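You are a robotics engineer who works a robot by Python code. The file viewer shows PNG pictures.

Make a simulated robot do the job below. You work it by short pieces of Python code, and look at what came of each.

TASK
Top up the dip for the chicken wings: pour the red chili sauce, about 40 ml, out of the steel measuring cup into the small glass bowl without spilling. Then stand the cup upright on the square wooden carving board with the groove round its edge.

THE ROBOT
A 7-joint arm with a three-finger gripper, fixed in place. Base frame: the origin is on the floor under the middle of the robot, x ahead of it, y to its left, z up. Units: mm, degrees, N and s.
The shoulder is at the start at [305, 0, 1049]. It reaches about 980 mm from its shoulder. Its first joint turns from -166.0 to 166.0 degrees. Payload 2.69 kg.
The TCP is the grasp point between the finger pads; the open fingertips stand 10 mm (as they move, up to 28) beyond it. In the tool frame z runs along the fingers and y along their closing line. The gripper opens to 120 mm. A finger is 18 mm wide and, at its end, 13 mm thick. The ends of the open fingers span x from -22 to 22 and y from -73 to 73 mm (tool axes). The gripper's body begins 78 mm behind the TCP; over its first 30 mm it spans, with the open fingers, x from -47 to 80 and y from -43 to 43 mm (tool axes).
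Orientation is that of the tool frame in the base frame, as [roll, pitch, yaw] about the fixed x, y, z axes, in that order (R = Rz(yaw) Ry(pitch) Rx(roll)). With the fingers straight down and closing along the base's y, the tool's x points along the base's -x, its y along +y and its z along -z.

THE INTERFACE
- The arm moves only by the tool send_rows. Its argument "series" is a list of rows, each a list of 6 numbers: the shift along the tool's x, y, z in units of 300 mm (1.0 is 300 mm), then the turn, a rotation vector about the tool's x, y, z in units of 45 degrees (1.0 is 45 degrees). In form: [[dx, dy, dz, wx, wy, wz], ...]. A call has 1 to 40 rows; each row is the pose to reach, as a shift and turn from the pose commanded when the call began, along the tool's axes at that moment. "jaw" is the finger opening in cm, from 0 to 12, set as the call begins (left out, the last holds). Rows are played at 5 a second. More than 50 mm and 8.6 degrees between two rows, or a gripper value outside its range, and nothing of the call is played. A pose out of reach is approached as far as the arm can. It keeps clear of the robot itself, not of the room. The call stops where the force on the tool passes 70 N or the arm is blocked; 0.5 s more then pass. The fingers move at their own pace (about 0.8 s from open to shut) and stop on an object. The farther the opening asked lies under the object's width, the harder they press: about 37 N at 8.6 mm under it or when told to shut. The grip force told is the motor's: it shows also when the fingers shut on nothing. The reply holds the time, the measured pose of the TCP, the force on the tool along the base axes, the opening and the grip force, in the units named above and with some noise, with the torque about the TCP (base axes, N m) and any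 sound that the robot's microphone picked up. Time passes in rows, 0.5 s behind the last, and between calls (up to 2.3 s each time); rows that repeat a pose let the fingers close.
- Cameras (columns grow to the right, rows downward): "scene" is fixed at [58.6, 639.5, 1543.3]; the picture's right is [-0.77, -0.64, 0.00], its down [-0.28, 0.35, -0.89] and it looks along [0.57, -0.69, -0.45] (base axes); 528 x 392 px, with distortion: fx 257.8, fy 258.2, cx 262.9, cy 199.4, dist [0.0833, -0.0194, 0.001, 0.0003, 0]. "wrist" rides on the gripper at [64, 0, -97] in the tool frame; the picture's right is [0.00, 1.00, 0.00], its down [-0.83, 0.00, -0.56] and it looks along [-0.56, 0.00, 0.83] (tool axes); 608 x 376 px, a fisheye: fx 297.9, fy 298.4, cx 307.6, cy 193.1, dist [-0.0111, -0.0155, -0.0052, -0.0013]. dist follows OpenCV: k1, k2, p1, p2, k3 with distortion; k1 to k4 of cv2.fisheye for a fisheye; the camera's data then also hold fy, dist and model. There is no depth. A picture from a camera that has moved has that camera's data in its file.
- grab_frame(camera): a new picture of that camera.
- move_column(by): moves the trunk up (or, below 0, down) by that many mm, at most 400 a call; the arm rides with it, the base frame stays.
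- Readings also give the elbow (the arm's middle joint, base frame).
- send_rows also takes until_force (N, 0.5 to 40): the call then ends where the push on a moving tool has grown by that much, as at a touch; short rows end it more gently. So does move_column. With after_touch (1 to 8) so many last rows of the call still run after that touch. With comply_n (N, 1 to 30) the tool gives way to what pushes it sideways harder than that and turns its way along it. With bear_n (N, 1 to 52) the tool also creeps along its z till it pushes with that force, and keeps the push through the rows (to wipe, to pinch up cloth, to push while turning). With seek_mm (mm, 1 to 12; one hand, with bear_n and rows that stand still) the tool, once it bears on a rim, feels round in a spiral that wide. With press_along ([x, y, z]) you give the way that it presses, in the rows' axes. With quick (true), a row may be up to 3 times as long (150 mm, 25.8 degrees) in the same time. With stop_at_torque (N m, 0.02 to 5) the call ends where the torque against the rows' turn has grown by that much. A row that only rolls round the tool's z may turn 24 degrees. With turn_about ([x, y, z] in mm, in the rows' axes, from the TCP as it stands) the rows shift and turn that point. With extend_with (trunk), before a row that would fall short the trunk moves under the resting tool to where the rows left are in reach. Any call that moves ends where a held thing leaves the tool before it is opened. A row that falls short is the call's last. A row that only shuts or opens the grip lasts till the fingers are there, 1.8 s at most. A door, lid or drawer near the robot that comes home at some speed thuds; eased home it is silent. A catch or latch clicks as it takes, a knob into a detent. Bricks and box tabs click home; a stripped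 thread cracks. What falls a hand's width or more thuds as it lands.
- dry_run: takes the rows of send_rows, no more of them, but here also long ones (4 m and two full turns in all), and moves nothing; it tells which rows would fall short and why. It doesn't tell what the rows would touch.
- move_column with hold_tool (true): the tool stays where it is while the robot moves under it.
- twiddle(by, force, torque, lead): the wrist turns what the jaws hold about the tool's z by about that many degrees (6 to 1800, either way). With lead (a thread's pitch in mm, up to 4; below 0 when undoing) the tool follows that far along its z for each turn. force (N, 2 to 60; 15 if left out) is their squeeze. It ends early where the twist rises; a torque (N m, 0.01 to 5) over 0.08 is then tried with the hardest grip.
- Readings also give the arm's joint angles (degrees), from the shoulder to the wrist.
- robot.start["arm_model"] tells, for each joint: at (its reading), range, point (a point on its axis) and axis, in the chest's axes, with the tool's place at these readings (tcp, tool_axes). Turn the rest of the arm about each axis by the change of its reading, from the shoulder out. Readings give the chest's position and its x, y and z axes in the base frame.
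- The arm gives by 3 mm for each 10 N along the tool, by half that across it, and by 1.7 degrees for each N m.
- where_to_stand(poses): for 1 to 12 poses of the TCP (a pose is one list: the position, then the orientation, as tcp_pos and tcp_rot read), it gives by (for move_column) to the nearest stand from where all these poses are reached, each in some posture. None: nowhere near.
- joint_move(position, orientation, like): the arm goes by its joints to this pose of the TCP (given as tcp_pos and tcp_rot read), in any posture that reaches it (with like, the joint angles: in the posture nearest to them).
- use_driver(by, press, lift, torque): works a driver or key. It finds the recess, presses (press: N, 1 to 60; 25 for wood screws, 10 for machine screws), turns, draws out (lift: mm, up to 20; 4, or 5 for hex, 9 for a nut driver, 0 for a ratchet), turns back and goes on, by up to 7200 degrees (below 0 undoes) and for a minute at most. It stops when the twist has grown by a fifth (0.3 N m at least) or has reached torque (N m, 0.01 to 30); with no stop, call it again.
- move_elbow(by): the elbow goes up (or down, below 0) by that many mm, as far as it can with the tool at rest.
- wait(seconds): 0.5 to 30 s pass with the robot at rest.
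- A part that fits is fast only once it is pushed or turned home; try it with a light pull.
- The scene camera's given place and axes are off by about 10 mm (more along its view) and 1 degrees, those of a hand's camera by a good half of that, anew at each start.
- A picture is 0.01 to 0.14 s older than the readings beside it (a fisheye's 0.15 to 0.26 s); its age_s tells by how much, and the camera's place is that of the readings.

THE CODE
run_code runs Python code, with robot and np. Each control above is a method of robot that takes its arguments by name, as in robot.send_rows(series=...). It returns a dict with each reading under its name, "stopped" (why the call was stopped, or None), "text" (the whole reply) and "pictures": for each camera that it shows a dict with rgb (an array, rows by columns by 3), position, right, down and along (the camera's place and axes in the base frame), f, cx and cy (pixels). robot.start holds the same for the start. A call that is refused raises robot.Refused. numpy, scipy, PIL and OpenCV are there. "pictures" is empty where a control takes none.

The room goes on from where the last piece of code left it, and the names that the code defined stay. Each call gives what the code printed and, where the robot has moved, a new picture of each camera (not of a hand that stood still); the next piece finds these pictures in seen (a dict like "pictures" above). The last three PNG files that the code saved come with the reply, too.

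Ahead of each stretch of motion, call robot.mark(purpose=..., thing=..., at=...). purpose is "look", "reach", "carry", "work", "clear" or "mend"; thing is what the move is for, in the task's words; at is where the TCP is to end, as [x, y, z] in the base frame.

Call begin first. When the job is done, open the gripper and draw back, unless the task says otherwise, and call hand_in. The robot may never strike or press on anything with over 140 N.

Request:
begin()

```text
The code runs in /workdir/runs/start0.
time: 0.0
tcp_pos: [496.7, -112.3, 1334.0]
tcp_rot: [179.9, 0.0, 179.9]
wrist_force: [-0.2, -0.2, -0.8]
moment: [-0.02, 0.0, 0.02]
gripper_width: 119.8
grasp_force: 0.0
joint angles: [26.4, -20.1, -2.4, 92.7, -0.9, 107.4, -28.9]
elbow: [216.8, 45.8, 1431.1]
trunk travel left (down, up): [-345.0, 240.0]
chest position: [306.1, 0.2, 1047.1]
chest axes: [[1.0, 0.0, -0.0007], [0.0, 1.0, -0.0001], [0.0007, 0.0001, 1.0]]
at 0 s; pictures: scene, wrist
```

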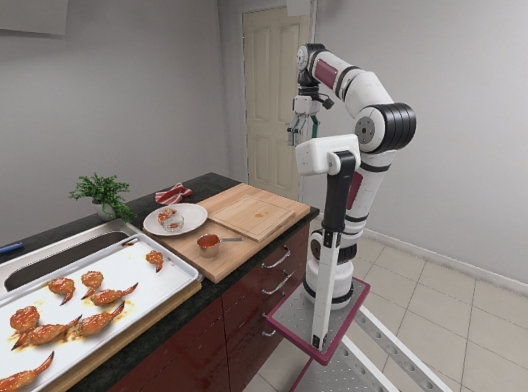

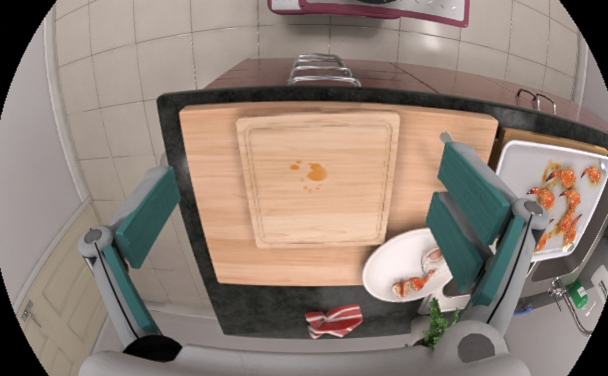

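```python
import cv2, json
from PIL import Image
S=robot.start
for k,v in S.items():
    if k not in('pictures',): print(k,v)
for c,p in S['pictures'].items():
    print(c,{k:v for k,v in p.items() if k!='rgb'})
def crop(p,box,s,name):
    im=Image.fromarray(p['rgb']).crop(box); im=im.resize((im.width*s,im.height*s),Image.BICUBIC); im.save(name)
crop(S['pictures']['scene'],(130,165,330,295),6,'a.png')
crop(S['pictures']['wrist'],(150,60,608,376),3,'b.png')
```

```text
stopped None
text time: 0.0
tcp_pos: [496.7, -112.3, 1334.0]
tcp_rot: [179.9, 0.0, 179.9]
wrist_force: [-0.2, -0.2, -0.8]
moment: [-0.02, 0.0, 0.02]
gripper_width: 119.8
grasp_force: 0.0
joint angles: [26.4, -20.1, -2.4, 92.7, -0.9, 107.4, -28.9]
elbow: [216.8, 45.8, 1431.1]
trunk travel left (down, up): [-345.0, 240.0]
chest position: [306.1, 0.2, 1047.1]
chest axes: [[1.0, 0.0, -0.0007], [0.0, 1.0, -0.0001], [0.0007, 0.0001, 1.0]]
time 0.0
tcp_pos [496.7, -112.3, 1334.0]
tcp_rot [179.9, 0.0, 179.9]
wrist_force [-0.2, -0.2, -0.8]
moment [-0.02, 0.0, 0.02]
gripper_width 119.8
grasp_force 0.0
joint angles [26.4, -20.1, -2.4, 92.7, -0.9, 107.4, -28.9]
elbow [216.8, 45.8, 1431.1]
trunk travel left (down, up) [-345.0, 240.0]
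chest position [306.1, 0.2, 1047.1]
chest axes [[1.0, 0.0, -0.0007], [0.0, 1.0, -0.0001], [0.0007, 0.0001, 1.0]]
arm_model {'at': [26.39, -20.12, -2.37, 92.67, -0.85, 107.44, -28.88], 'range': [[-164.0, 164.0], [-84.0, 118.0], [-147.0, 147.0], [2.0, 147.0], [-164.0, 164.0], [-115.0, 115.0], [-172.0, 172.0]], 'point': [[-0.7, -0.1, -156.3], [-0.8, -0.1, 1.5], [-37.1, 17.8, 111.9], [-90.2, 42.3, 382.9], [-7.7, -3.9, 453.1], [189.9, -112.9, 524.1], [189.9, -112.9, 454.1]], 'axis': [[0.0007, 0.0001, -1.0], [0.4445, 0.8958, 0.0004], [-0.3088, 0.1528, 0.9388], [0.4789, 0.8777, 0.0147], [0.8352, -0.4608, 0.3002], [0.4829, 0.8757, 0.0005], [0.0007, 0.0001, -1.0]], 'slides': [False, False, False, False, False, False, False], 'tcp': [190.0, -112.9, 288.7], 'tool_axes': [[-1.0, -0.0001, -0.0007], [-0.0001, 1.0, 0.0001], [0.0007, 0.0001, -1.0]]}
scene {'position': array([  58.6,  639.5, 1543.3]), 'right': array([-0.7721, -0.6355,  0.    ]), 'down': array([-0.2841,  0.3451, -0.8945]), 'along': array([ 0.5685, -0.6906, -0.447 ]), 'f': 257.8, 'cx': 262.9, 'cy': 199.4, 'fy': 258.2, 'dist': array([ 0.0833, -0.0194,  0.001 ,  0.0003,  0.    ]), 'model': 'radial', 'age_s': 0.068}
wrist {'position': array([ 433.5, -113.3, 1429.6]), 'right': array([-6.e-03,  1.e+00, -1.e-04]), 'down': array([0.8313, 0.0051, 0.5557]), 'along': array([ 0.5557,  0.0032, -0.8313]), 'f': 297.9, 'cx': 307.6, 'cy': 193.1, 'fy': 298.4, 'dist': array([-0.0111, -0.0155, -0.0052, -0.0013]), 'model': 'fisheye', 'age_s': 0.21}
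at 0 s; pictures: a.png, b.png
```

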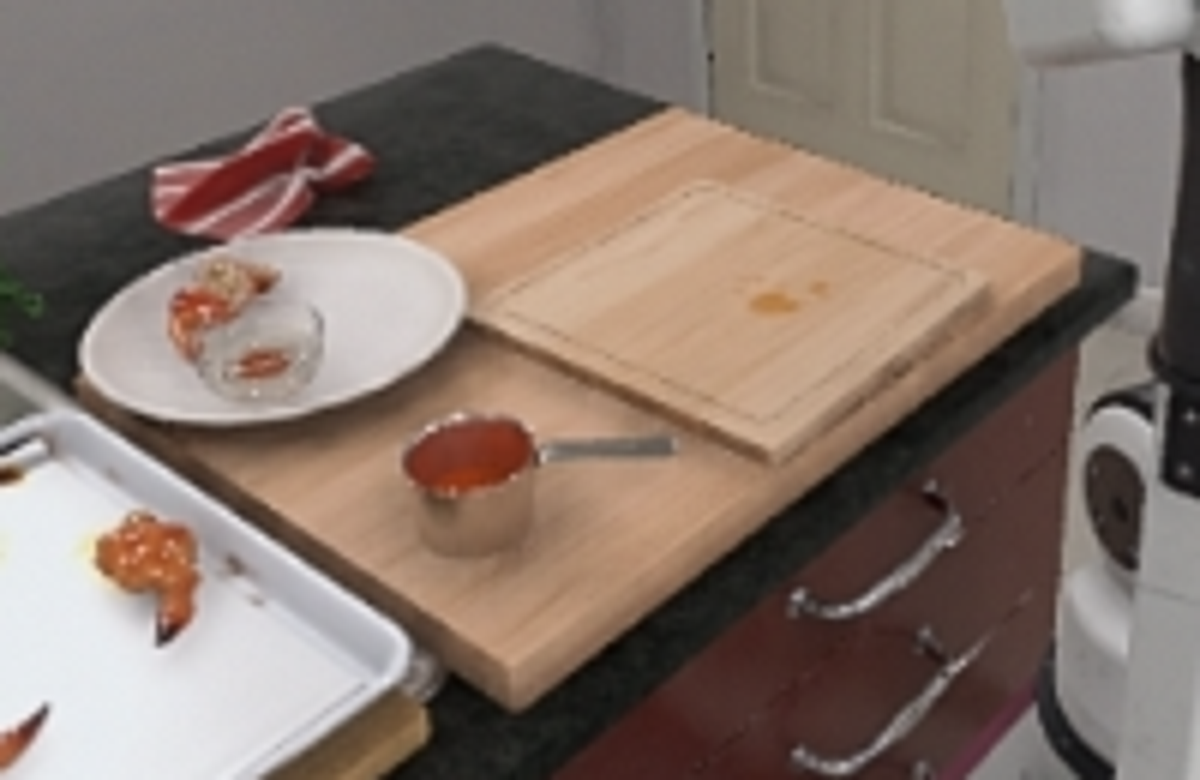

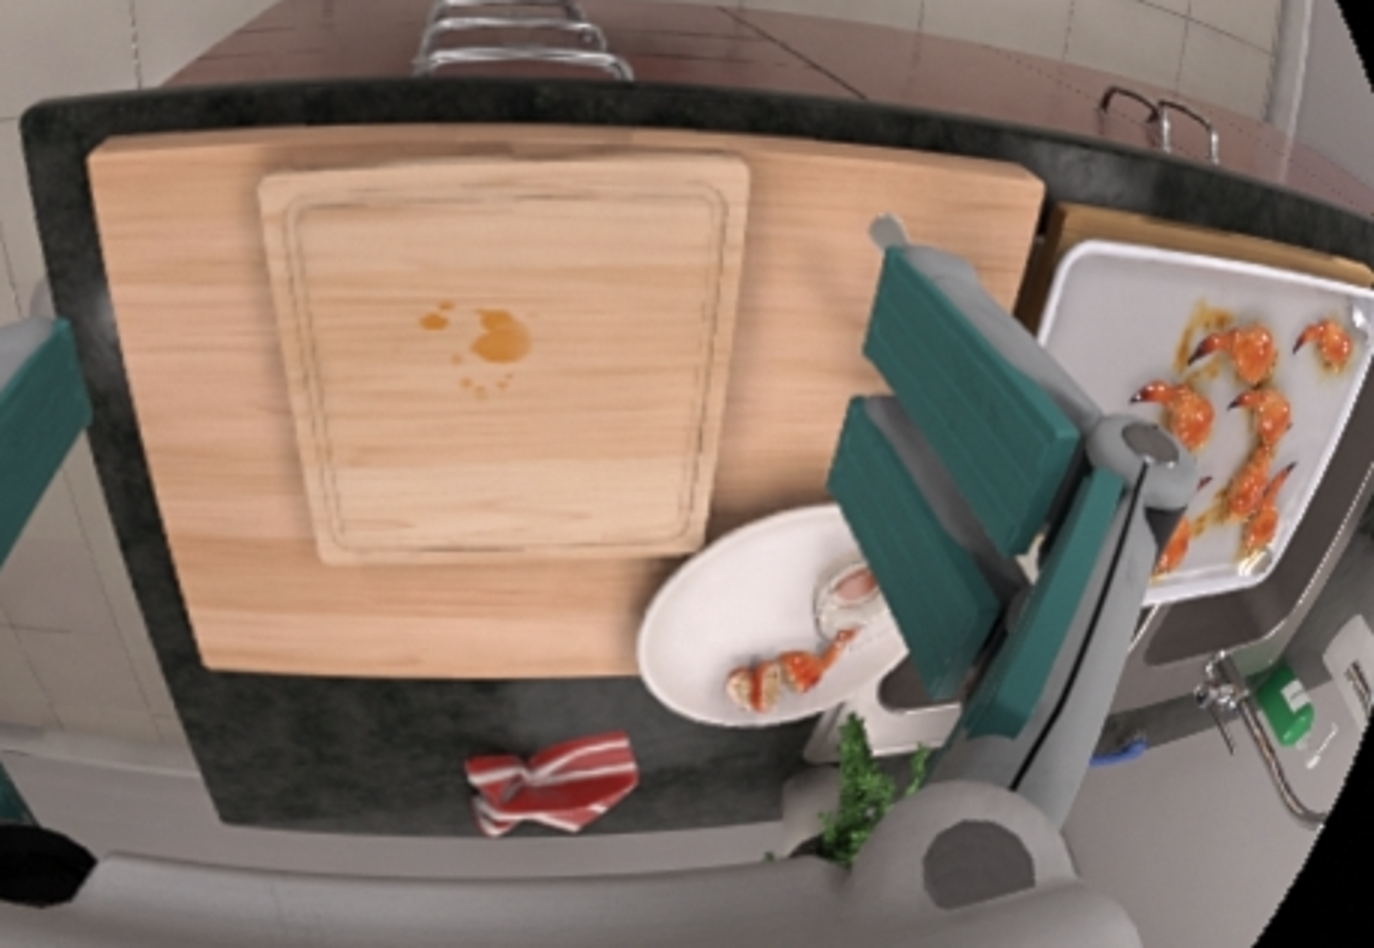

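```python
from scipy.spatial.transform import Rotation as Rot
from scipy.optimize import least_squares
def K(p): return np.array([[p['f'],0,p['cx']],[0,p['fy'],p['cy']],[0,0,1.]])
def ray(p,uv):
    a=np.array(uv,float).reshape(1,1,2)
    if p['model']=='fisheye': n=cv2.fisheye.undistortPoints(a,K(p),np.array(p['dist'],float))[0,0]
    else: n=cv2.undistortPoints(a,K(p),np.array(p['dist'],float))[0,0]
    d=n[0]*p['right']+n[1]*p['down']+p['along']; return d/np.linalg.norm(d)
def proj(p,X):
    X=np.atleast_2d(X).astype(float)-p['position']
    C=X@np.array([p['right'],p['down'],p['along']]).T
    if p['model']=='fisheye':
        r=np.hypot(C[:,0],C[:,1]); th=np.arctan2(r,C[:,2]); k=p['dist']
        td=th*(1+k[0]*th**2+k[1]*th**4+k[2]*th**6+k[3]*th**8)
        return np.c_[p['f']*td*C[:,0]/r+p['cx'],p['fy']*td*C[:,1]/r+p['cy']]
    return cv2.projectPoints(C,np.zeros(3),np.zeros(3),K(p),np.array(p['dist'],float))[0][:,0]
def onz(p,uv,z):
    d=ray(p,uv); return p['position']+d*(z-p['position'][2])/d[2]
def tri(obs):
    A=np.zeros((3,3));b=np.zeros(3)
    for p,uv in obs:
        d=ray(p,uv);M=np.eye(3)-np.outer(d,d);A+=M;b+=M@p['position']
    X=np.linalg.solve(A,b)
    return X.round(1),[round(float(np.linalg.norm(np.cross(X-p['position'],ray(p,uv)))),1) for p,uv in obs]
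def avg(cam,n=6):
    ps=[robot.grab_frame(camera=cam)['pictures'][cam] for _ in range(n)]
    p=dict(ps[-1]); p['rgb']=np.mean([q['rgb'].astype(float) for q in ps],0).round().astype(np.uint8)
    for k in('position','right','down','along'): p[k]=np.mean([q[k] for q in ps],0)
    return p
s0=avg('scene');w0=avg('wrist')
cs=lambda x,y:(130+(x+.5)/6-.5,165+(y+.5)/6-.5)
cw=lambda x,y:(150+(x+.5)/3-.5,60+(y+.5)/3-.5)
pairs={'big nl':((510,667),(1045,185)),'big nr':((1081,247),(89,157)),'big fr':((675,106),(205,666)),
'carv nl':((776,448),(750,165)),'carv nr':((988,275),(260,183)),'carv fr':((703,174),(322,565)),'stain':((773,302),(499,340)),
'handle tip':((675,446),(882,217)),'bowl sauce':((264,363),(856,584)),'counter nr':((1138,265),(22,118)),'counter fr':((490,42),(222,823))}
for k,(a,b) in pairs.items(): print(k,tri([(s0,cs(*a)),(w0,cw(*b))]))
crop(s0,(185,222,255,267),16,'a.png')
crop(s0,(138,195,213,243),16,'b.png')
```

```text
big nl (array([578.3, 251.2, 959.9]), [1.8, 1.8])
big nr (array([ 573.7, -330.7,  972.4]), [1.8, 1.8])
big fr (array([1011.8, -334.7,  971.5]), [2.8, 2.8])
carv nl (array([577.6,  35.6, 980.9]), [2.3, 2.3])
carv nr (array([ 591.4, -226.6,  985.3]), [0.6, 0.6])
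carv fr (array([ 867.5, -216.1,  988.4]), [0.8, 0.8])
stain (array([690.2, -97.3, 983.3]), [0.1, 0.1])
handle tip (array([ 592.8,  106. , 1012.8]), [0.2, 0.2])
bowl sauce (array([898.2, 181.9, 985. ]), [0.5, 0.5])
counter nr (array([ 553.9, -390.1,  938.2]), [2.9, 2.9])
counter fr (array([1360.7, -400.7,  933.6]), [2.6, 2.6])
at 0 s; pictures: a.png, b.png
```

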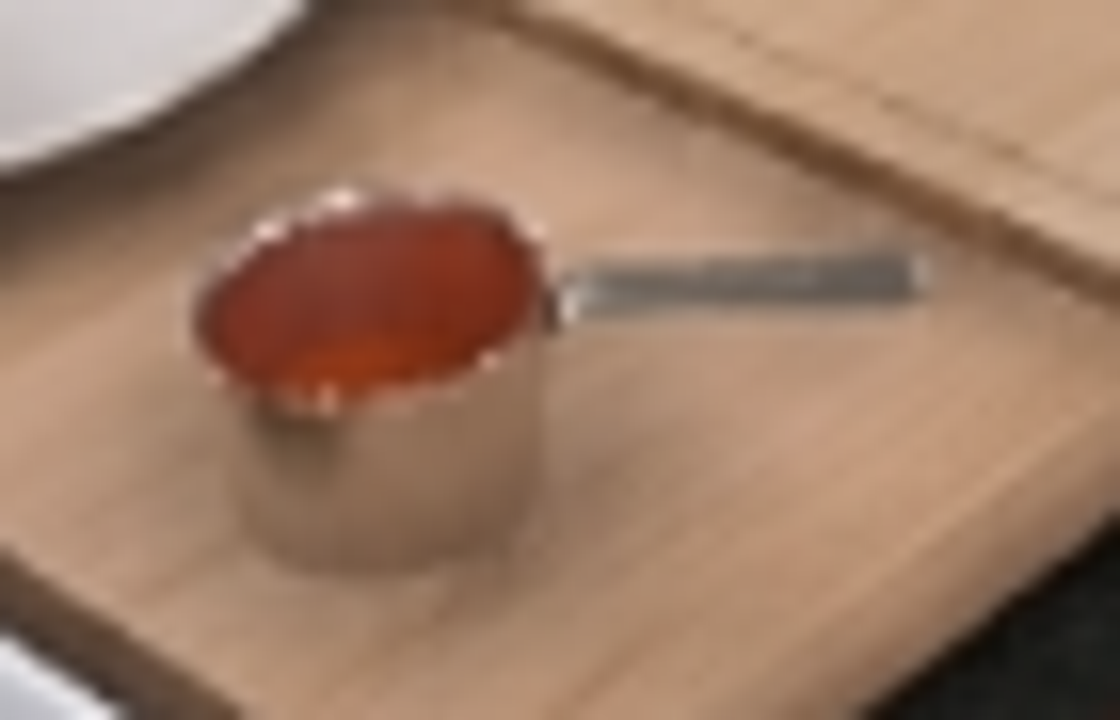

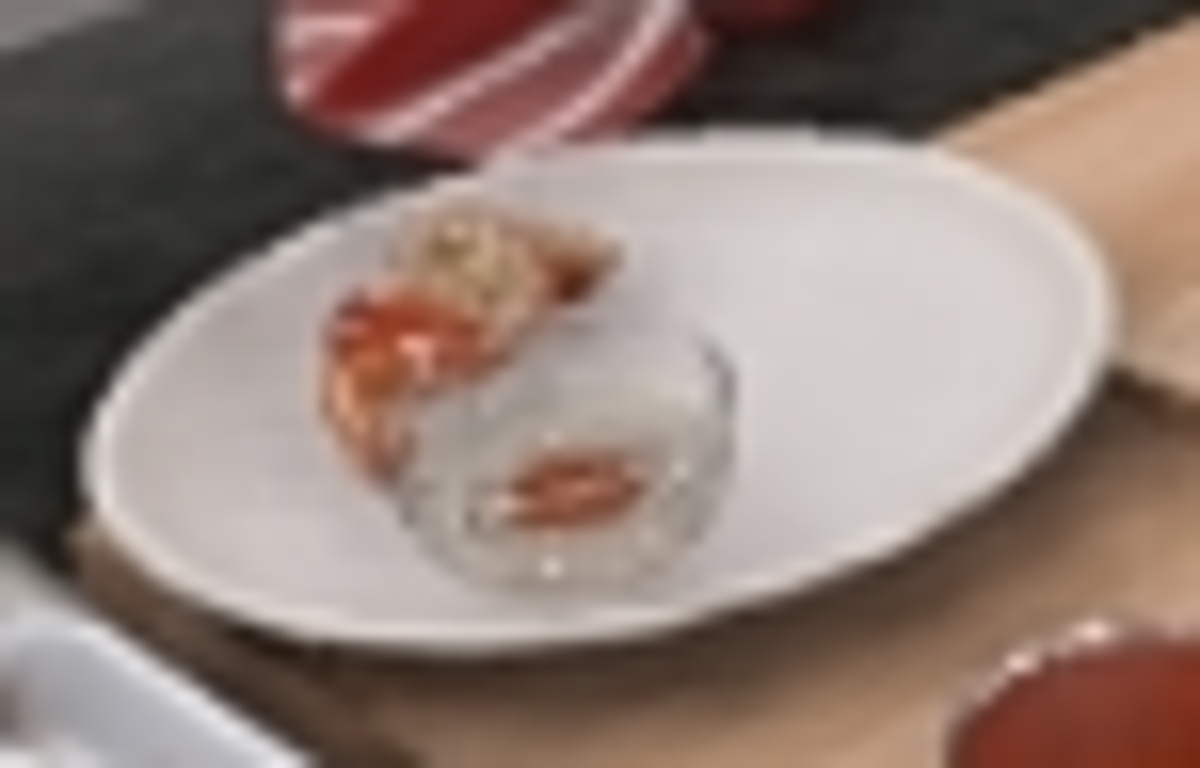

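```python
def cc(x0,y0,s): return lambda x,y:(x0+(x+.5)/s-.5,y0+(y+.5)/s-.5)
def fitc(P):
    P=np.array(P)[:,:2]; r=least_squares(lambda v:np.hypot(*(P-v[:2]).T)-v[2],[*P.mean(0),30]); return r.x.round(1),np.abs(r.fun).max().round(1)
ca=cc(185,222,16); cb=cc(138,195,16)
rim_s=[ca(*q) for q in[(190,320),(215,378),(325,405),(420,392),(490,360),(548,280),(533,232),(440,195),(342,198),(268,230)]]
for z in(1005,1015,1025): print(z,fitc([onz(s0,q,z) for q in rim_s]),onz(s0,ca(565,295),z).round(),onz(s0,ca(922,278),z).round())
bot_s=[ca(*q) for q in[(240,520),(290,565),(370,578),(450,562),(520,515)]]
print(fitc([onz(s0,q,963) for q in bot_s]))
brim_s=[cb(*q) for q in[(392,440),(430,375),(510,335),(620,315),(700,335),(735,390),(680,470),(560,510),(440,500)]]
for z in(1005,1015,1025): print(z,fitc([onz(s0,q,z) for q in brim_s]))
pl=[cb(*q) for q in[(80,465),(170,330),(440,180),(780,128),(1040,190),(1118,320),(950,530),(700,625),(450,648),(200,595)]]
for z in(985,995): print(z,fitc([onz(s0,q,z) for q in pl]))
```

```text
1005 (array([690.3, 179.4,  39.2]), np.float64(1.6)) [ 657.  152. 1005.] [ 600.   98. 1005.]
1015 (array([678.6, 187.9,  38.5]), np.float64(1.5)) [ 646.  162. 1015.] [ 590.  108. 1015.]
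1025 (array([666.9, 196.5,  37.8]), np.float64(1.5)) [ 635.  171. 1025.] [ 580.  118. 1025.]
(array([681. , 186.3,  33. ]), np.float64(0.2))
1005 (array([902.5, 178.6,  44.2]), np.float64(4.5))
1015 (array([886.8, 187.2,  43.4]), np.float64(4.4))
1025 (array([871.2, 195.8,  42.5]), np.float64(4.3))
985 (array([943. , 137. , 130.5]), np.float64(5.0))
995 (array([927.2, 146. , 128.1]), np.float64(4.9))
at 0 s; pictures: none, as the robot has not moved
```

```python
from scipy.spatial.transform import Slerp
rad=np.radians
def Rg(A,e):
    A,e=rad(A),rad(e)
    z=np.array([np.cos(e)*np.cos(A),np.cos(e)*np.sin(A),-np.sin(e)]);x=np.array([np.sin(e)*np.cos(A),np.sin(e)*np.sin(A),np.cos(e)])
    return np.c_[x,np.cross(z,x),z]
def Rof(r): return Rot.from_euler('xyz',r['tcp_rot'],degrees=True).as_matrix()
def eul(R): return Rot.from_matrix(R).as_euler('xyz',degrees=True)
cmd=[np.array(S['tcp_pos']),Rof(S)]
def rows(poses,base=None):
    p0,R0=base or cmd
    return [[*map(float,R0.T@(p-p0)/300),*map(float,Rot.from_matrix(R0.T@R).as_rotvec(degrees=True)/45)] for p,R in poses]
def steps(poses,base=None):
    ps=[tuple(base or cmd)]+list(poses)
    return max(np.linalg.norm(a[0]-b[0]) for a,b in zip(ps,ps[1:])).round(1),np.degrees(max(Rot.from_matrix(a[1].T@b[1]).magnitude() for a,b in zip(ps,ps[1:]))).round(1)
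AM=S['arm_model'];chest=np.array(S['chest position'])
def fk(q):
    R=np.eye(3);t=np.zeros(3);pts=[];axs=[]
    for i in range(7):
        a=np.array(AM['axis'][i]);p=np.array(AM['point'][i]);pts.append(R@p+t+chest);axs.append(R@a)
        Ri=Rot.from_rotvec(a*rad(q[i]-AM['at'][i])).as_matrix();t=t+R@(p-Ri@p);R=R@Ri
    return R@np.array(AM['tcp'])+t+chest,R@np.array(AM['tool_axes']).T,pts,axs
def ik(q,p,R):
    q=np.array(q,float)
    for _ in range(60):
        P,Q,pts,axs=fk(q)
        e=np.r_[(p-P)/300,Rot.from_matrix(R@Q.T).as_rotvec()]
        if np.linalg.norm(e)<1e-4:break
        J=np.array([np.r_[np.cross(a,P-o)/300,a] for o,a in zip(pts,axs)]).T
        q+=np.degrees(J.T@np.linalg.solve(J@J.T+1e-4*np.eye(6),e))*.6
    return q
A0,E0=42,47
G=np.array([678,185,1003.]);RG=Rg(A0,E0)
pre=G-RG[:,2]*100+np.array([0,0,10])
def bez(P,t):
    P=[np.array(p,float) for p in P]
    while len(P)>1:P=[a*(1-t)+b*t for a,b in zip(P,P[1:])]
    return P[0]
def way(t): return bez([cmd0,(585,40,1290),pre],t),Rg(180+(A0-180)*t,90+(E0-90)*t**2)
cmd0=cmd[0].copy()
path=[way(t) for t in np.linspace(0,1,21)[1:]]+[(G,RG)]
q=S['joint angles']
for i,(p,R) in enumerate(path):
    q=ik(q,p,R)
    if i%2==0:print(p.round(),q.round(),fk(q)[2][3].round())
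def pourpose(A,th,lip,e=E0):
    d=np.array([np.cos(rad(A)),np.sin(rad(A)),0]);ax=np.cross([0,0,1],d);T=Rot.from_rotvec(ax*rad(th)).as_matrix()
    return np.array(lip)+T@(-41*d+np.array([0,0,-13])),T@Rg(A,e)
p2=[(G+[0,0,60],RG),(np.array([790,170,1070.]),Rg(76,E0))]+[pourpose(110,th,(893,177,1075-min(th,80)*.55)) for th in range(0,121,15)]
for p,R in p2:
    q=ik(q,p,R);print(p.round(),q.round(),fk(q)[2][3].round(),fk(q)[2][5].round())
print(robot.dry_run(series=rows(path+p2))['text'])
def camat(p,R):
    c=dict(w0);R0=Rof(S);D=R@R0.T
    c['position']=p+D@(w0['position']-cmd0)
    for k in('right','down','along'):c[k]=D@w0[k]
    return c
for t in(.4,.5,.6,.7,.8,.9,1): print(t,way(t)[0].round(),proj(camat(*way(t)),[[680,187,1015],[592,106,1013],[890,185,1012]]).round().tolist())
```

```text
[ 505.  -97. 1329.] [ 28. -20.   1.  94.   0. 106. -20.] [ 217.   47. 1430.]
[ 522.  -68. 1317.] [ 31. -20.   8.  96.   3. 105.  -2.] [ 223.   55. 1430.]
[ 538.  -39. 1302.] [ 33. -19.  14.  97.   5. 104.  16.] [ 231.   60. 1431.]
[ 553.  -12. 1284.] [ 36. -18.  20.  99.   9. 102.  33.] [ 241.   63. 1432.]
[ 567.   14. 1262.] [ 38. -17.  24. 102.  14. 100.  48.] [ 249.   64. 1433.]
[ 580.   39. 1237.] [ 40. -17.  28. 106.  19.  95.  62.] [ 254.   67. 1433.]
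[ 592.   63. 1209.] [ 42. -18.  30. 112.  26.  89.  74.] [ 253.   74. 1432.]
[ 603.   86. 1178.] [ 44. -20.  31. 120.  35.  80.  82.] [ 245.   85. 1429.]
[ 614.  108. 1144.] [ 44. -23.  32. 129.  46.  69.  87.] [ 232.  100. 1422.]
[ 623.  129. 1106.] [ 43. -26.  34. 140.  61.  56.  88.] [ 214.  115. 1414.]
[ 678.  185. 1003.] [ 42.  -0.  59. 146. 109.  18.  52.] [ 340.   13. 1441.]
[ 678.  185. 1063.] [ 42. -14.  52. 141.  79.  31.  85.] [ 271.   72. 1434.] [ 559.   78. 1235.]
[ 790.  170. 1070.] [ 38.  21.  49. 111.  36.  44.  87.] [ 455.  -79. 1404.] [ 751.   14. 1242.]
[ 907.  138. 1062.] [20. 53. 43. 59. 10. 85. 80.] [ 622.  -89. 1265.] [ 962.  -12. 1234.]
[ 908.  137. 1065.] [15. 47. 38. 60.  1. 83. 84.] [ 608.  -57. 1294.] [ 946.   33. 1273.]
[ 907.  138. 1068.] [ 9. 43. 33. 62. -9. 81. 89.] [ 594.  -22. 1316.] [ 926.   88. 1297.]
[ 906.  141. 1070.] [  1.  39.  28.  64. -19.  80.  95.] [ 581.   15. 1330.] [ 903.  149. 1305.]
[ 904.  147. 1071.] [ -8.  38.  22.  67. -31.  81. 102.] [ 571.   52. 1335.] [ 880.  212. 1296.]
[ 901.  155. 1070.] [-17.  39.  17.  69. -42.  83. 110.] [ 566.   90. 1330.] [ 858.  272. 1270.]
[ 897.  165. 1072.] [-25.  41.  12.  70. -53.  88. 116.] [ 563.  128. 1318.] [ 839.  327. 1233.]
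[ 894.  175. 1074.] [-32.  45.   7.  70. -62.  93. 121.] [ 563.  165. 1297.] [ 823.  371. 1184.]
[ 890.  186. 1073.] [-37.  50.   2.  70. -70.  99. 124.] [ 564.  199. 1269.] [ 811.  401. 1126.]
every row is in reach
0.4 [5.600e+02 1.000e+00 1.273e+03] [[468.0, 45.0], [381.0, 44.0], [540.0, 142.0]]
0.5 [ 574.   27. 1250.] [[441.0, 29.0], [349.0, 55.0], [545.0, 111.0]]
0.6 [ 586.   51. 1224.] [[410.0, 27.0], [321.0, 81.0], [541.0, 80.0]]
0.7 [ 598.   75. 1194.] [[378.0, 36.0], [299.0, 121.0], [529.0, 52.0]]
0.8 [ 609.   98. 1161.] [[348.0, 56.0], [287.0, 171.0], [509.0, 27.0]]
0.9 [ 618.  119. 1125.] [[325.0, 81.0], [289.0, 228.0], [481.0, 5.0]]
1 [ 627.  139. 1086.] [[309.0, 106.0], [309.0, 288.0], [448.0, -12.0]]
at 0 s; pictures: scene, wrist
```

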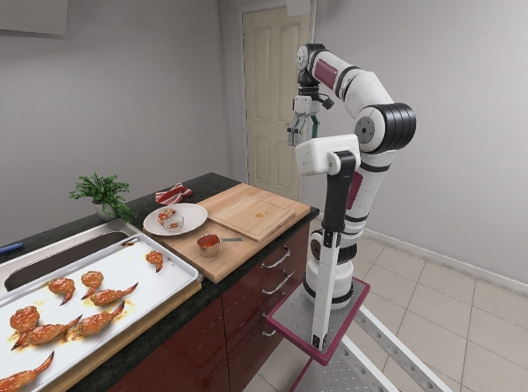

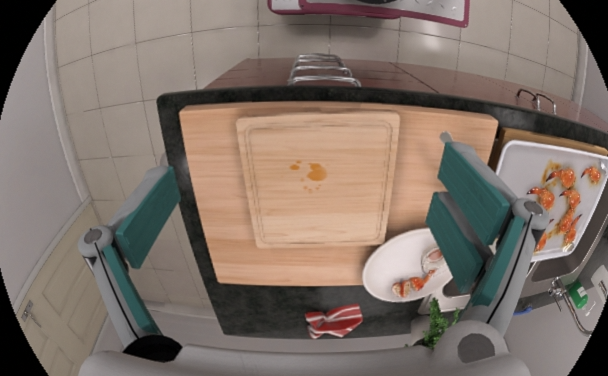

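```python
def go(poses,**kw):
    r=robot.send_rows(series=rows(poses),**kw)
    if r['stopped'] is None: cmd[0],cmd[1]=poses[-1][0].copy(),poses[-1][1].copy()
    else: cmd[0],cmd[1]=np.array(r['tcp_pos']),Rof(r)
    print(r['text']); print('err',(np.array(r['tcp_pos'])-poses[-1][0]).round(1),Rot.from_matrix(Rof(r)@poses[-1][1].T).as_rotvec(degrees=True).round(1))
    return r
def ease(n,k=2.5):
    v=np.minimum(1,np.minimum(np.arange(1,n+1),np.arange(n,0,-1))/k); return np.cumsum(v)/v.sum()
P1=np.array([645,140,1150.])
path=[(bez([cmd0,(590,50,1280),P1],t),Rg(180+(60-180)*t,90+(54-90)*t**1.6)) for t in ease(18)]
print(steps(path),proj(camat(*path[-1]),[[680,187,1015],[592,106,1013],[890,185,1012],[935,185,1012]]).round().tolist())
d=robot.dry_run(series=rows(path))['text'];print(d)
if 'every row' in d and steps(path)[1]<8.6:
    robot.mark(purpose='reach',thing='steel measuring cup',at=G.tolist())
    r1=go(path)
    w1=avg('wrist');s1=avg('scene')
    crop(w1,(0,0,608,376),2,'a.png')
```

```text
(np.float64(23.1), np.float64(8.0)) [[316.0, 131.0], [274.0, 264.0], [481.0, 52.0], [502.0, 43.0]]
every row is in reach
time: 4.6
tcp_pos: [642.9, 140.9, 1152.3]
tcp_rot: [-179.8, -36.1, 60.2]
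wrist_force: [0.0, 0.6, -0.4]
moment: [-0.01, 0.0, 0.0]
gripper_width: 119.8
grasp_force: 0.0
joint angles: [27.2, -17.7, 24.5, 127.3, 46.6, 59.6, 96.0]
elbow: [235.4, 55.3, 1431.8]
joints allow a turn about the tool's z of: [10.0, -360.0]
trunk travel left (down, up): [-345.0, 240.0]
chest position: [306.1, 0.5, 1047.2]
chest axes: [[1.0, 0.0, -0.0008], [0.0, 1.0, -0.0004], [0.0008, 0.0004, 1.0]]
err [-2.1  0.9  2.3] [0.2 0.1 0.3]
at 5 s; pictures: scene, wrist, a.png
```

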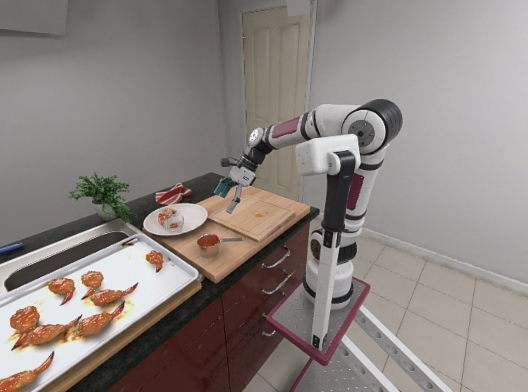

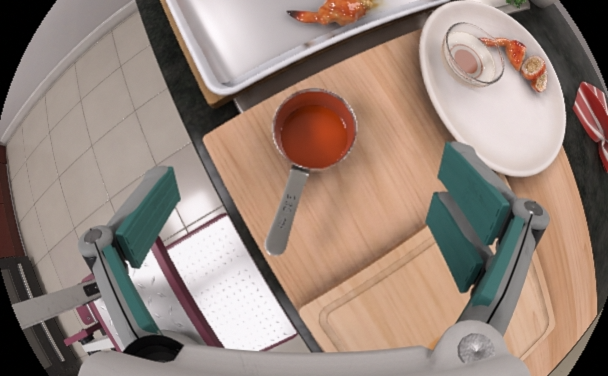

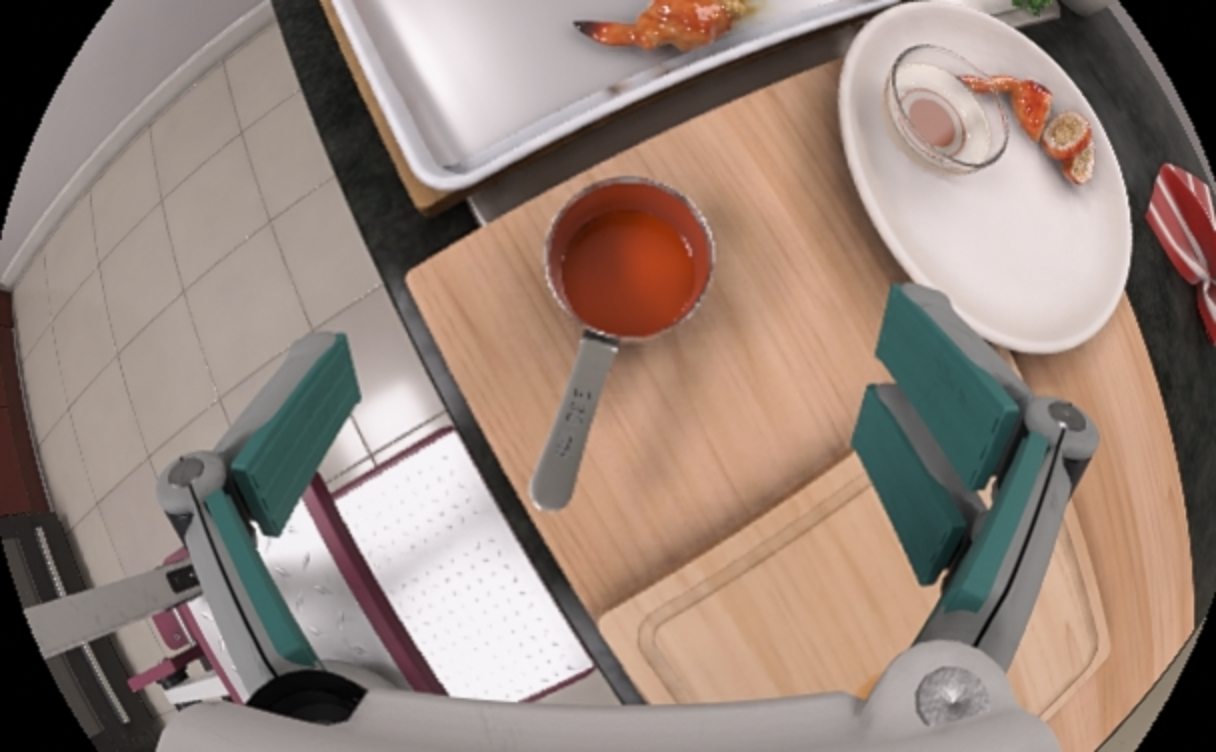

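```python
crop(w1,(245,75,375,265),6,'a.png')
crop(w1,(425,5,535,105),10,'b.png')
crop(w0,(390,110,510,300),6,'c.png')
```

```text
at 5 s; pictures: a.png, b.png, c.png
```

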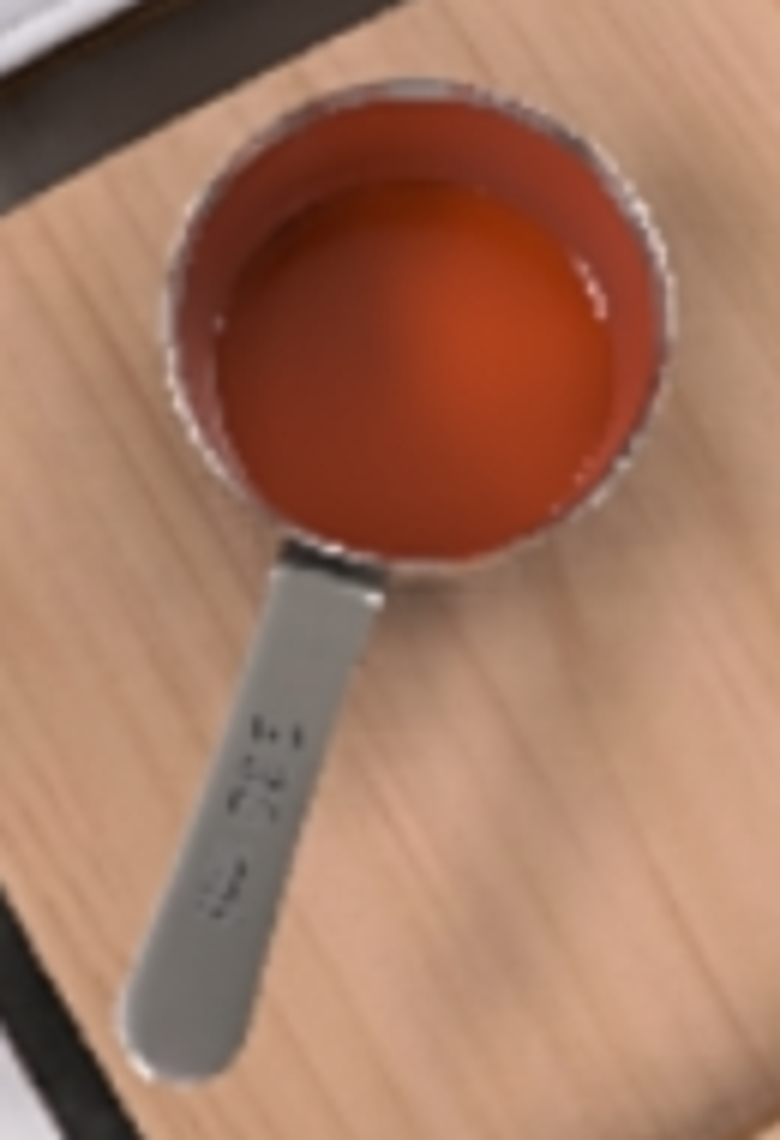

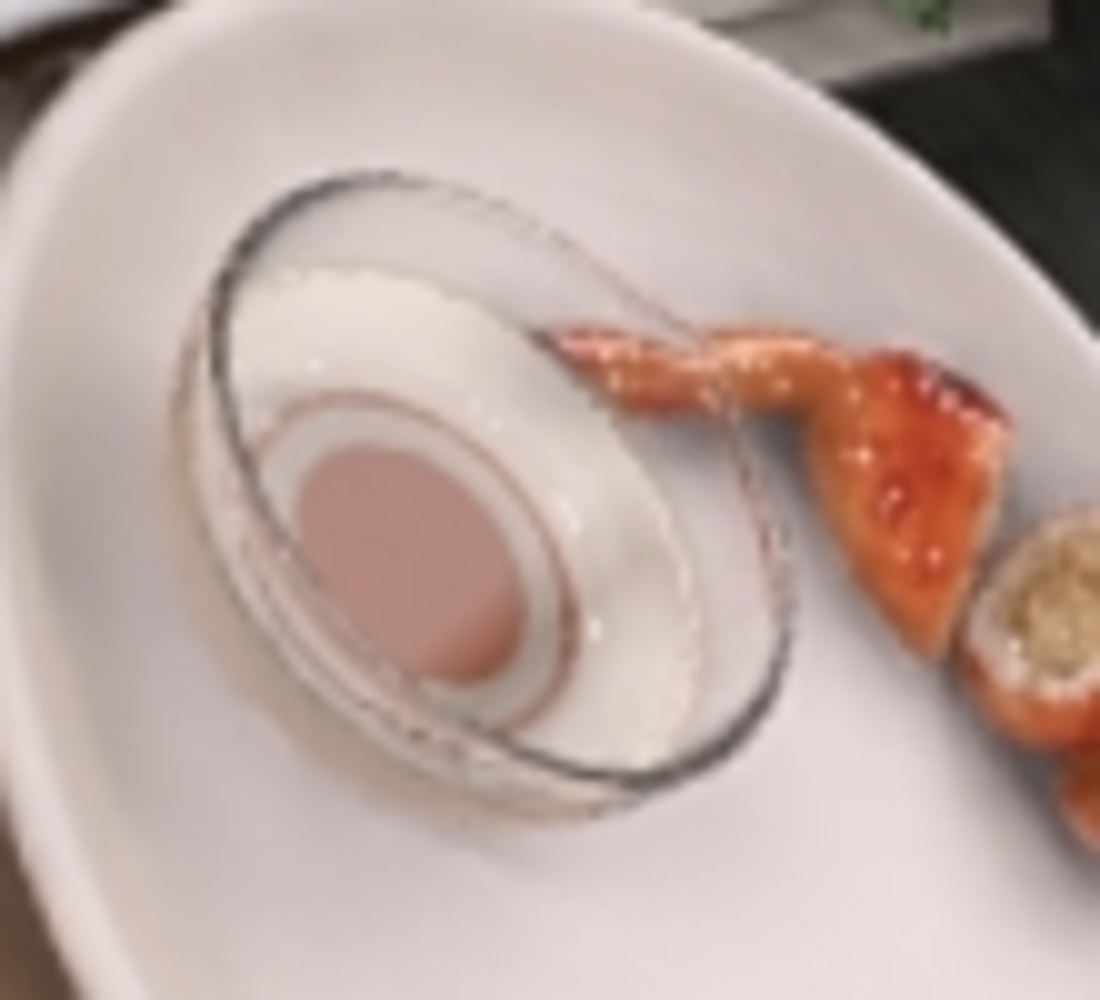

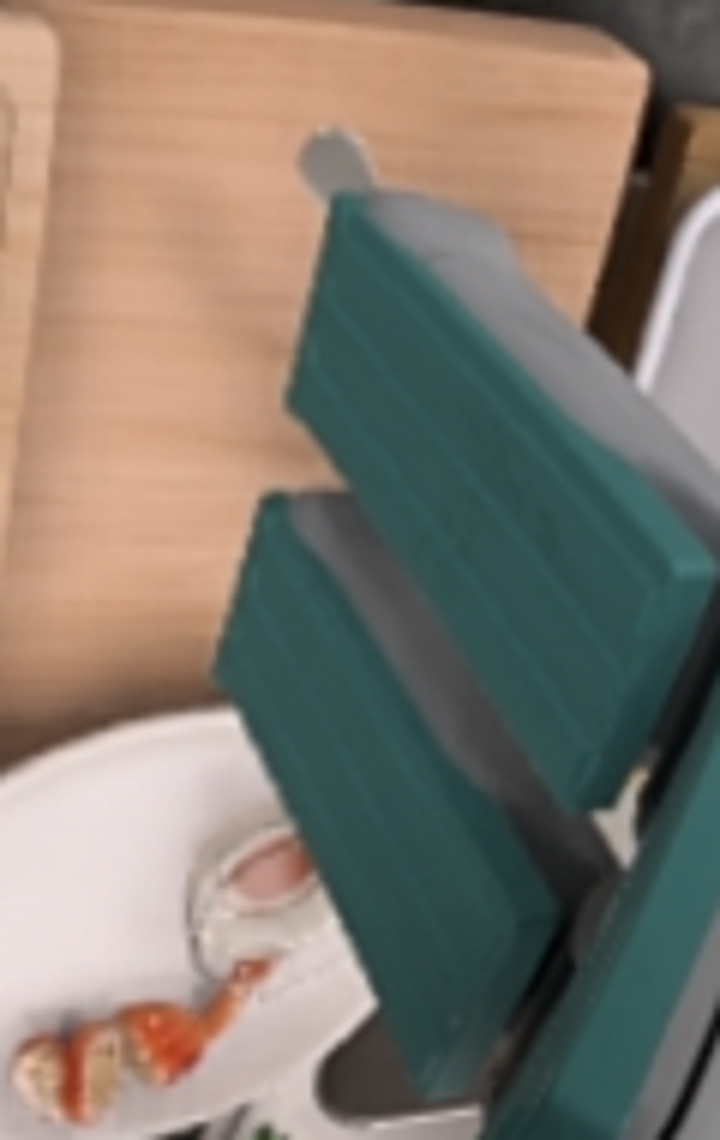

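```python
def adj(p,d):
    B=np.c_[p['right'],p['down'],p['along']];c=dict(p)
    c['position']=p['position']+B@d[:3];B=B@Rot.from_rotvec(rad(d[3:6])).as_matrix()
    c['right'],c['down'],c['along']=B.T;return c
V={'s':s0,'w0':w0,'w1':w1}
c2=cc(0,0,2);c1a=cc(245,75,6);c1b=cc(425,5,10);c0c=cc(390,110,6)
PT={k:{'s':cs(*a),'w0':cw(*b)} for k,(a,b) in pairs.items()}
PT['big nl'].update(w1=c2(405,273),w0=c0c(650,66));PT['carv nl']['w1']=c2(598,620)
PT['handle tip'].update(w1=c1a(168,1083),w0=c0c(318,131),s=ca(925,277))
PT['bowl sauce'].update(w1=c1b(410,565),w0=c0c(272,872),s=cb(575,490))
CI={'cup':{'s':rim_s,'w1':[c1a(*q) for q in[(420,78),(570,125),(650,220),(677,315),(635,462),(530,545),(420,574),(250,515),(180,412),(164,320),(190,210),(290,112)]]},
'bowl':{'w1':[c1b(*q) for q in[(380,178),(280,212),(220,300),(232,430),(290,555),(400,675),(510,745),(640,780),(740,735),(785,630),(765,520),(690,335),(560,240)]],
 's':[cb(*q) for q in[(700,335),(733,385),(392,450),(520,335)]],'w0':[c0c(*q) for q in[(195,930),(215,975)]]}}
FT=[((22,60,10),c0c(335,195)),((4,60,10),c0c(287,405)),((-4,60,10),c0c(262,497)),((-22,60,10),c0c(213,675)),((9,-60,10),c2(345,335)),((-9,-60,10),c2(361,398))]
def BA():
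    pk=list(PT);ck=list(CI)
    x0=np.r_[np.zeros(12),np.concatenate([tri([(V[v],u) for v,u in PT[k].items()])[0] for k in pk]),[680,187,1015,38],[890,185,1012,43]]
    def res(x):
        C={v:adj(p,x[:6] if v[0]=='s' else x[6:12]) for v,p in V.items()}
        r=list(x[:12]/np.array([7,7,12,.7,.7,.7,4,4,6,.45,.45,.45]))
        X={k:x[12+3*i:15+3*i] for i,k in enumerate(pk)}
        for k in pk:
            for v,u in PT[k].items(): r+=list((proj(C[v],X[k])[0]-u)/.7)
        for g in('big','carv','counter'):
            zs=np.array([X[k][2] for k in pk if k.startswith(g) or(g=='carv' and k=='stain')]);r+=list((zs-zs.mean())/1.)
        o=12+3*len(pk)
        for i,k in enumerate(ck):
            c=x[o+4*i:o+4*i+4]
            for v,us in CI[k].items():
                for u in us:
                    P=onz(C[v],u,c[2]);r.append((np.hypot(*(P-c[:3])[:2])-c[3])/(np.linalg.norm(P-C[v]['position'])/300))
        for t,u in FT: r+=list((proj(C['w0'],cmd0+Rof(S)@np.array(t))[0]-u)/2.5)
        return np.array(r)
    s=least_squares(res,x0,loss='soft_l1');x=s.x;sd=np.sqrt(np.diag(np.linalg.inv(s.jac.T@s.jac)))
    print('cams',x[:12].round(2),'rms',np.sqrt((s.fun**2).mean()).round(2))
    for i,k in enumerate(pk):print(k,x[12+3*i:15+3*i].round(1),sd[12+3*i:15+3*i].round(1))
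    o=12+3*len(pk)
    for i,k in enumerate(ck):print(k,x[o+4*i:o+4*i+4].round(1),sd[o+4*i:o+4*i+4].round(1))
    print('fingers',(s.fun[-12:]*2.5).round(1))
    return x,o
np.set_printoptions(suppress=True)
x,o=BA();dS,dW=x[:6],x[6:12];cup=x[o:o+4];bowl=x[o+4:o+8]
W1=adj(w1,dW);S0=adj(s0,dS)
print('handle root',tri([(W1,c1a(328,583)),(S0,ca(572,293))]))
print('bottom',fitc([onz(S0,q,x[14]) for q in bot_s]))
liq=[c1a(*q) for q in[(400,180),(290,220),(218,350),(235,460),(520,205),(590,280),(613,380),(585,480)]]
for z in(975,980,985):print('liq',z,fitc([onz(W1,q,z) for q in liq]))
# pad length
W0=adj(w0,dW);R0=Rof(S)
for u in[c0c(672,575),c0c(570,812),c0c(510,915)]:
    d=R0.T@ray(W0,u);p=R0.T@(W0['position']-cmd0);print('pad root',(p+d*(60-p[1])/d[1]).round(1))
```

```text
cams [ -1.93   1.52 -13.74  -0.49  -0.15   0.35   1.05  -1.72  -5.67   0.12
   0.15   0.05] rms 0.44
big nl [576.5 264.  952.3] [1.2 1.9 3.2]
big nr [ 577.2 -338.4  952.2] [2.4 2.8 3.4]
big fr [1029.1 -341.8  952.2] [5.5 3.  3.5]
carv nl [579.5  43.9 969.1] [0.9 1.  2.8]
carv nr [ 593.7 -228.8  969.1] [2.  1.9 3.1]
carv fr [ 882.1 -218.9  969.2] [3.5 2.1 3.1]
stain [694.6 -94.2 969.1] [2.  1.4 3.1]
handle tip [ 592.2  112.5 1003.4] [0.8 0.9 2.8]
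bowl sauce [902.4 192.1 975.2] [4.  1.9 4.7]
counter nr [ 557.5 -400.7  915.2] [2.8 4.7 6.7]
counter fr [1385.7 -407.7  915.2] [12.   5.5  6.7]
cup [ 684.2  195.6 1004.1   40. ] [0.8 1.1 2.9 0.5]
bowl [ 903.5  192.9 1002.5   41.1] [3.4 1.6 3.7 0.6]
fingers [ 0.7 -0.5  0.1  0.5  0.4 -0.2  0.   0.  -0.1 -1.1  0.2  0.5]
handle root (array([ 651.3,  166.5, 1002.7]), [0.1, 0.1])
bottom (array([685.4, 195.1,  33.9]), np.float64(0.3))
liq 975 (array([683.5, 194.4,  34.3]), np.float64(0.5))
liq 980 (array([682.8, 193.4,  33.8]), np.float64(0.5))
liq 985 (array([682.1, 192.5,  33.2]), np.float64(0.5))
pad root [ 22.4  60.  -37.3]
pad root [  6.2  60.  -37.4]
pad root [ -2.9  60.  -36.6]
at 5 s; pictures: none, as the robot has not moved
```

```python
A0,E0=42.3,49
RG=Rg(A0,E0);G=np.array([cup[0],cup[1],cup[2]-20.5])-8*RG[:,2]
pre=G+np.array([-12,-13,62.])
p0=cmd[0].copy()
path=[(p0+(pre-p0)*t,Rg(60+(A0-60)*t,54+(E0-54)*t)) for t in ease(6,2)]
p2=[(G,RG),(G+[0,0,60],RG),(np.array([790,170,1065.]),Rg(76,E0))]+[pourpose(110,th,(906,185,1065-min(th,80)*.55),E0) for th in range(0,121,15)]
print(G,steps(path));print(robot.dry_run(series=rows(path+p2))['text'])
q=r1['joint angles']
for p,R in path+p2:
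    q=ik(q,p,R);print(p.round(),q.round())
```

```text
[680.31911375 192.1157074  989.6296895 ] (np.float64(21.7), np.float64(3.7))
every row is in reach
[ 647.  144. 1140.] [ 27. -17.  26. 129.  48.  56.  96.]
[ 652.  152. 1120.] [ 26. -16.  28. 132.  51.  50.  96.]
[ 657.  160. 1101.] [ 26. -15.  30. 136.  56.  43.  96.]
[ 661.  167. 1081.] [ 24. -14.  32. 138.  61.  36.  95.]
[ 666.  175. 1061.] [ 22. -12.  34. 141.  67.  28.  93.]
[ 668.  179. 1052.] [ 21. -10.  34. 142.  72.  25.  90.]
[680. 192. 990.] [ 16.   3.  36. 145. 112.  15.  48.]
[ 680.  192. 1050.] [ 22.  -7.  38. 140.  72.  22.  92.]
[ 790.  170. 1065.] [ 23.  18.  31. 110.  42.  47.  82.]
[ 920.  146. 1052.] [13. 52. 29. 55. 17. 86. 76.]
[ 921.  145. 1055.] [ 7. 47. 24. 57.  8. 84. 80.]
[ 920.  146. 1058.] [-0. 43. 19. 59. -2. 81. 85.]
[ 919.  149. 1060.] [ -8.  40.  13.  61. -13.  79.  91.]
[ 917.  155. 1061.] [-17.  40.   8.  63. -24.  79.  98.]
[ 914.  163. 1060.] [-26.  41.   2.  65. -36.  81. 106.]
[ 910.  173. 1062.] [-34.  45.  -3.  66. -46.  84. 112.]
[ 907.  183. 1064.] [-40.  49.  -8.  66. -55.  89. 117.]
[ 903.  194. 1063.] [-45.  55. -13.  66. -63.  94. 121.]
at 5 s; pictures: scene, wrist
```

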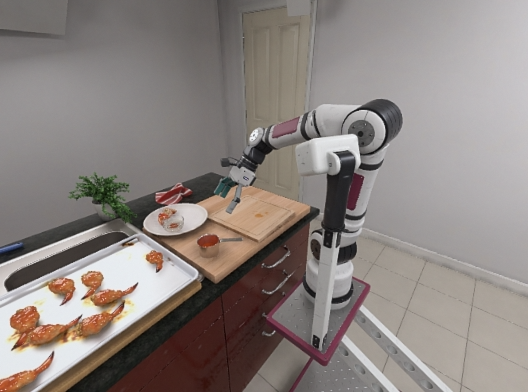

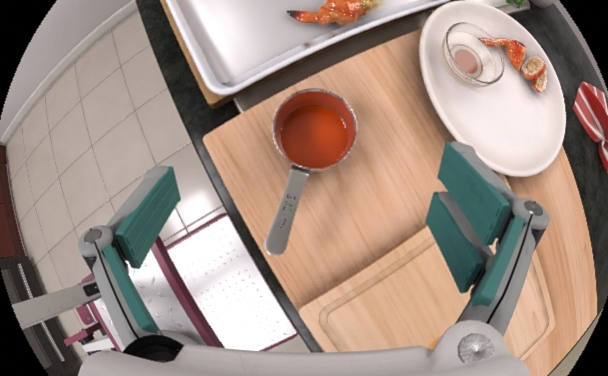

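```python
robot.mark(purpose='reach',thing='steel measuring cup',at=G.round().tolist())
r2=go(path)
w2=avg('wrist');s2=avg('scene')
def circ(c,r,n=72): a=np.linspace(0,2*np.pi,n,endpoint=False);return np.c_[c[0]+r*np.cos(a),c[1]+r*np.sin(a),np.full(n,c[2])]
def over(p,box,s,name,sets):
    im=np.array(Image.fromarray(p['rgb']).crop(box).resize(((box[2]-box[0])*s,(box[3]-box[1])*s),Image.BICUBIC))
    for X in sets:
        for u in proj(p,X): cv2.circle(im,(int((u[0]-box[0]+.5)*s),int((u[1]-box[1]+.5)*s)),1,(0,255,0),-1)
    Image.fromarray(im).save(name)
over(adj(w2,dW),(130,0,480,376),3,'a.png',[circ(cup,cup[3])])
crop(w2,(0,0,608,376),2,'b.png')
```

```text
time: 6.2
tcp_pos: [668.5, 178.1, 1053.0]
tcp_rot: [-179.8, -41.0, 42.3]
wrist_force: [0.1, -0.9, 0.5]
moment: [-0.01, 0.01, -0.02]
gripper_width: 119.8
grasp_force: 0.1
joint angles: [20.9, -10.9, 33.5, 141.8, 71.0, 25.6, 91.2]
elbow: [271.2, 34.9, 1441.4]
joints allow a turn about the tool's z of: [70.0, -270.0]
trunk travel left (down, up): [-345.0, 240.0]
chest position: [306.2, 0.5, 1047.1]
chest axes: [[1.0, 0.0, -0.0008], [0.0, 1.0, -0.0004], [0.0008, 0.0004, 1.0]]
err [ 0.2 -1.   1.4] [0.1 0.1 0.1]
at 6 s; pictures: scene, wrist, a.png, b.png
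```

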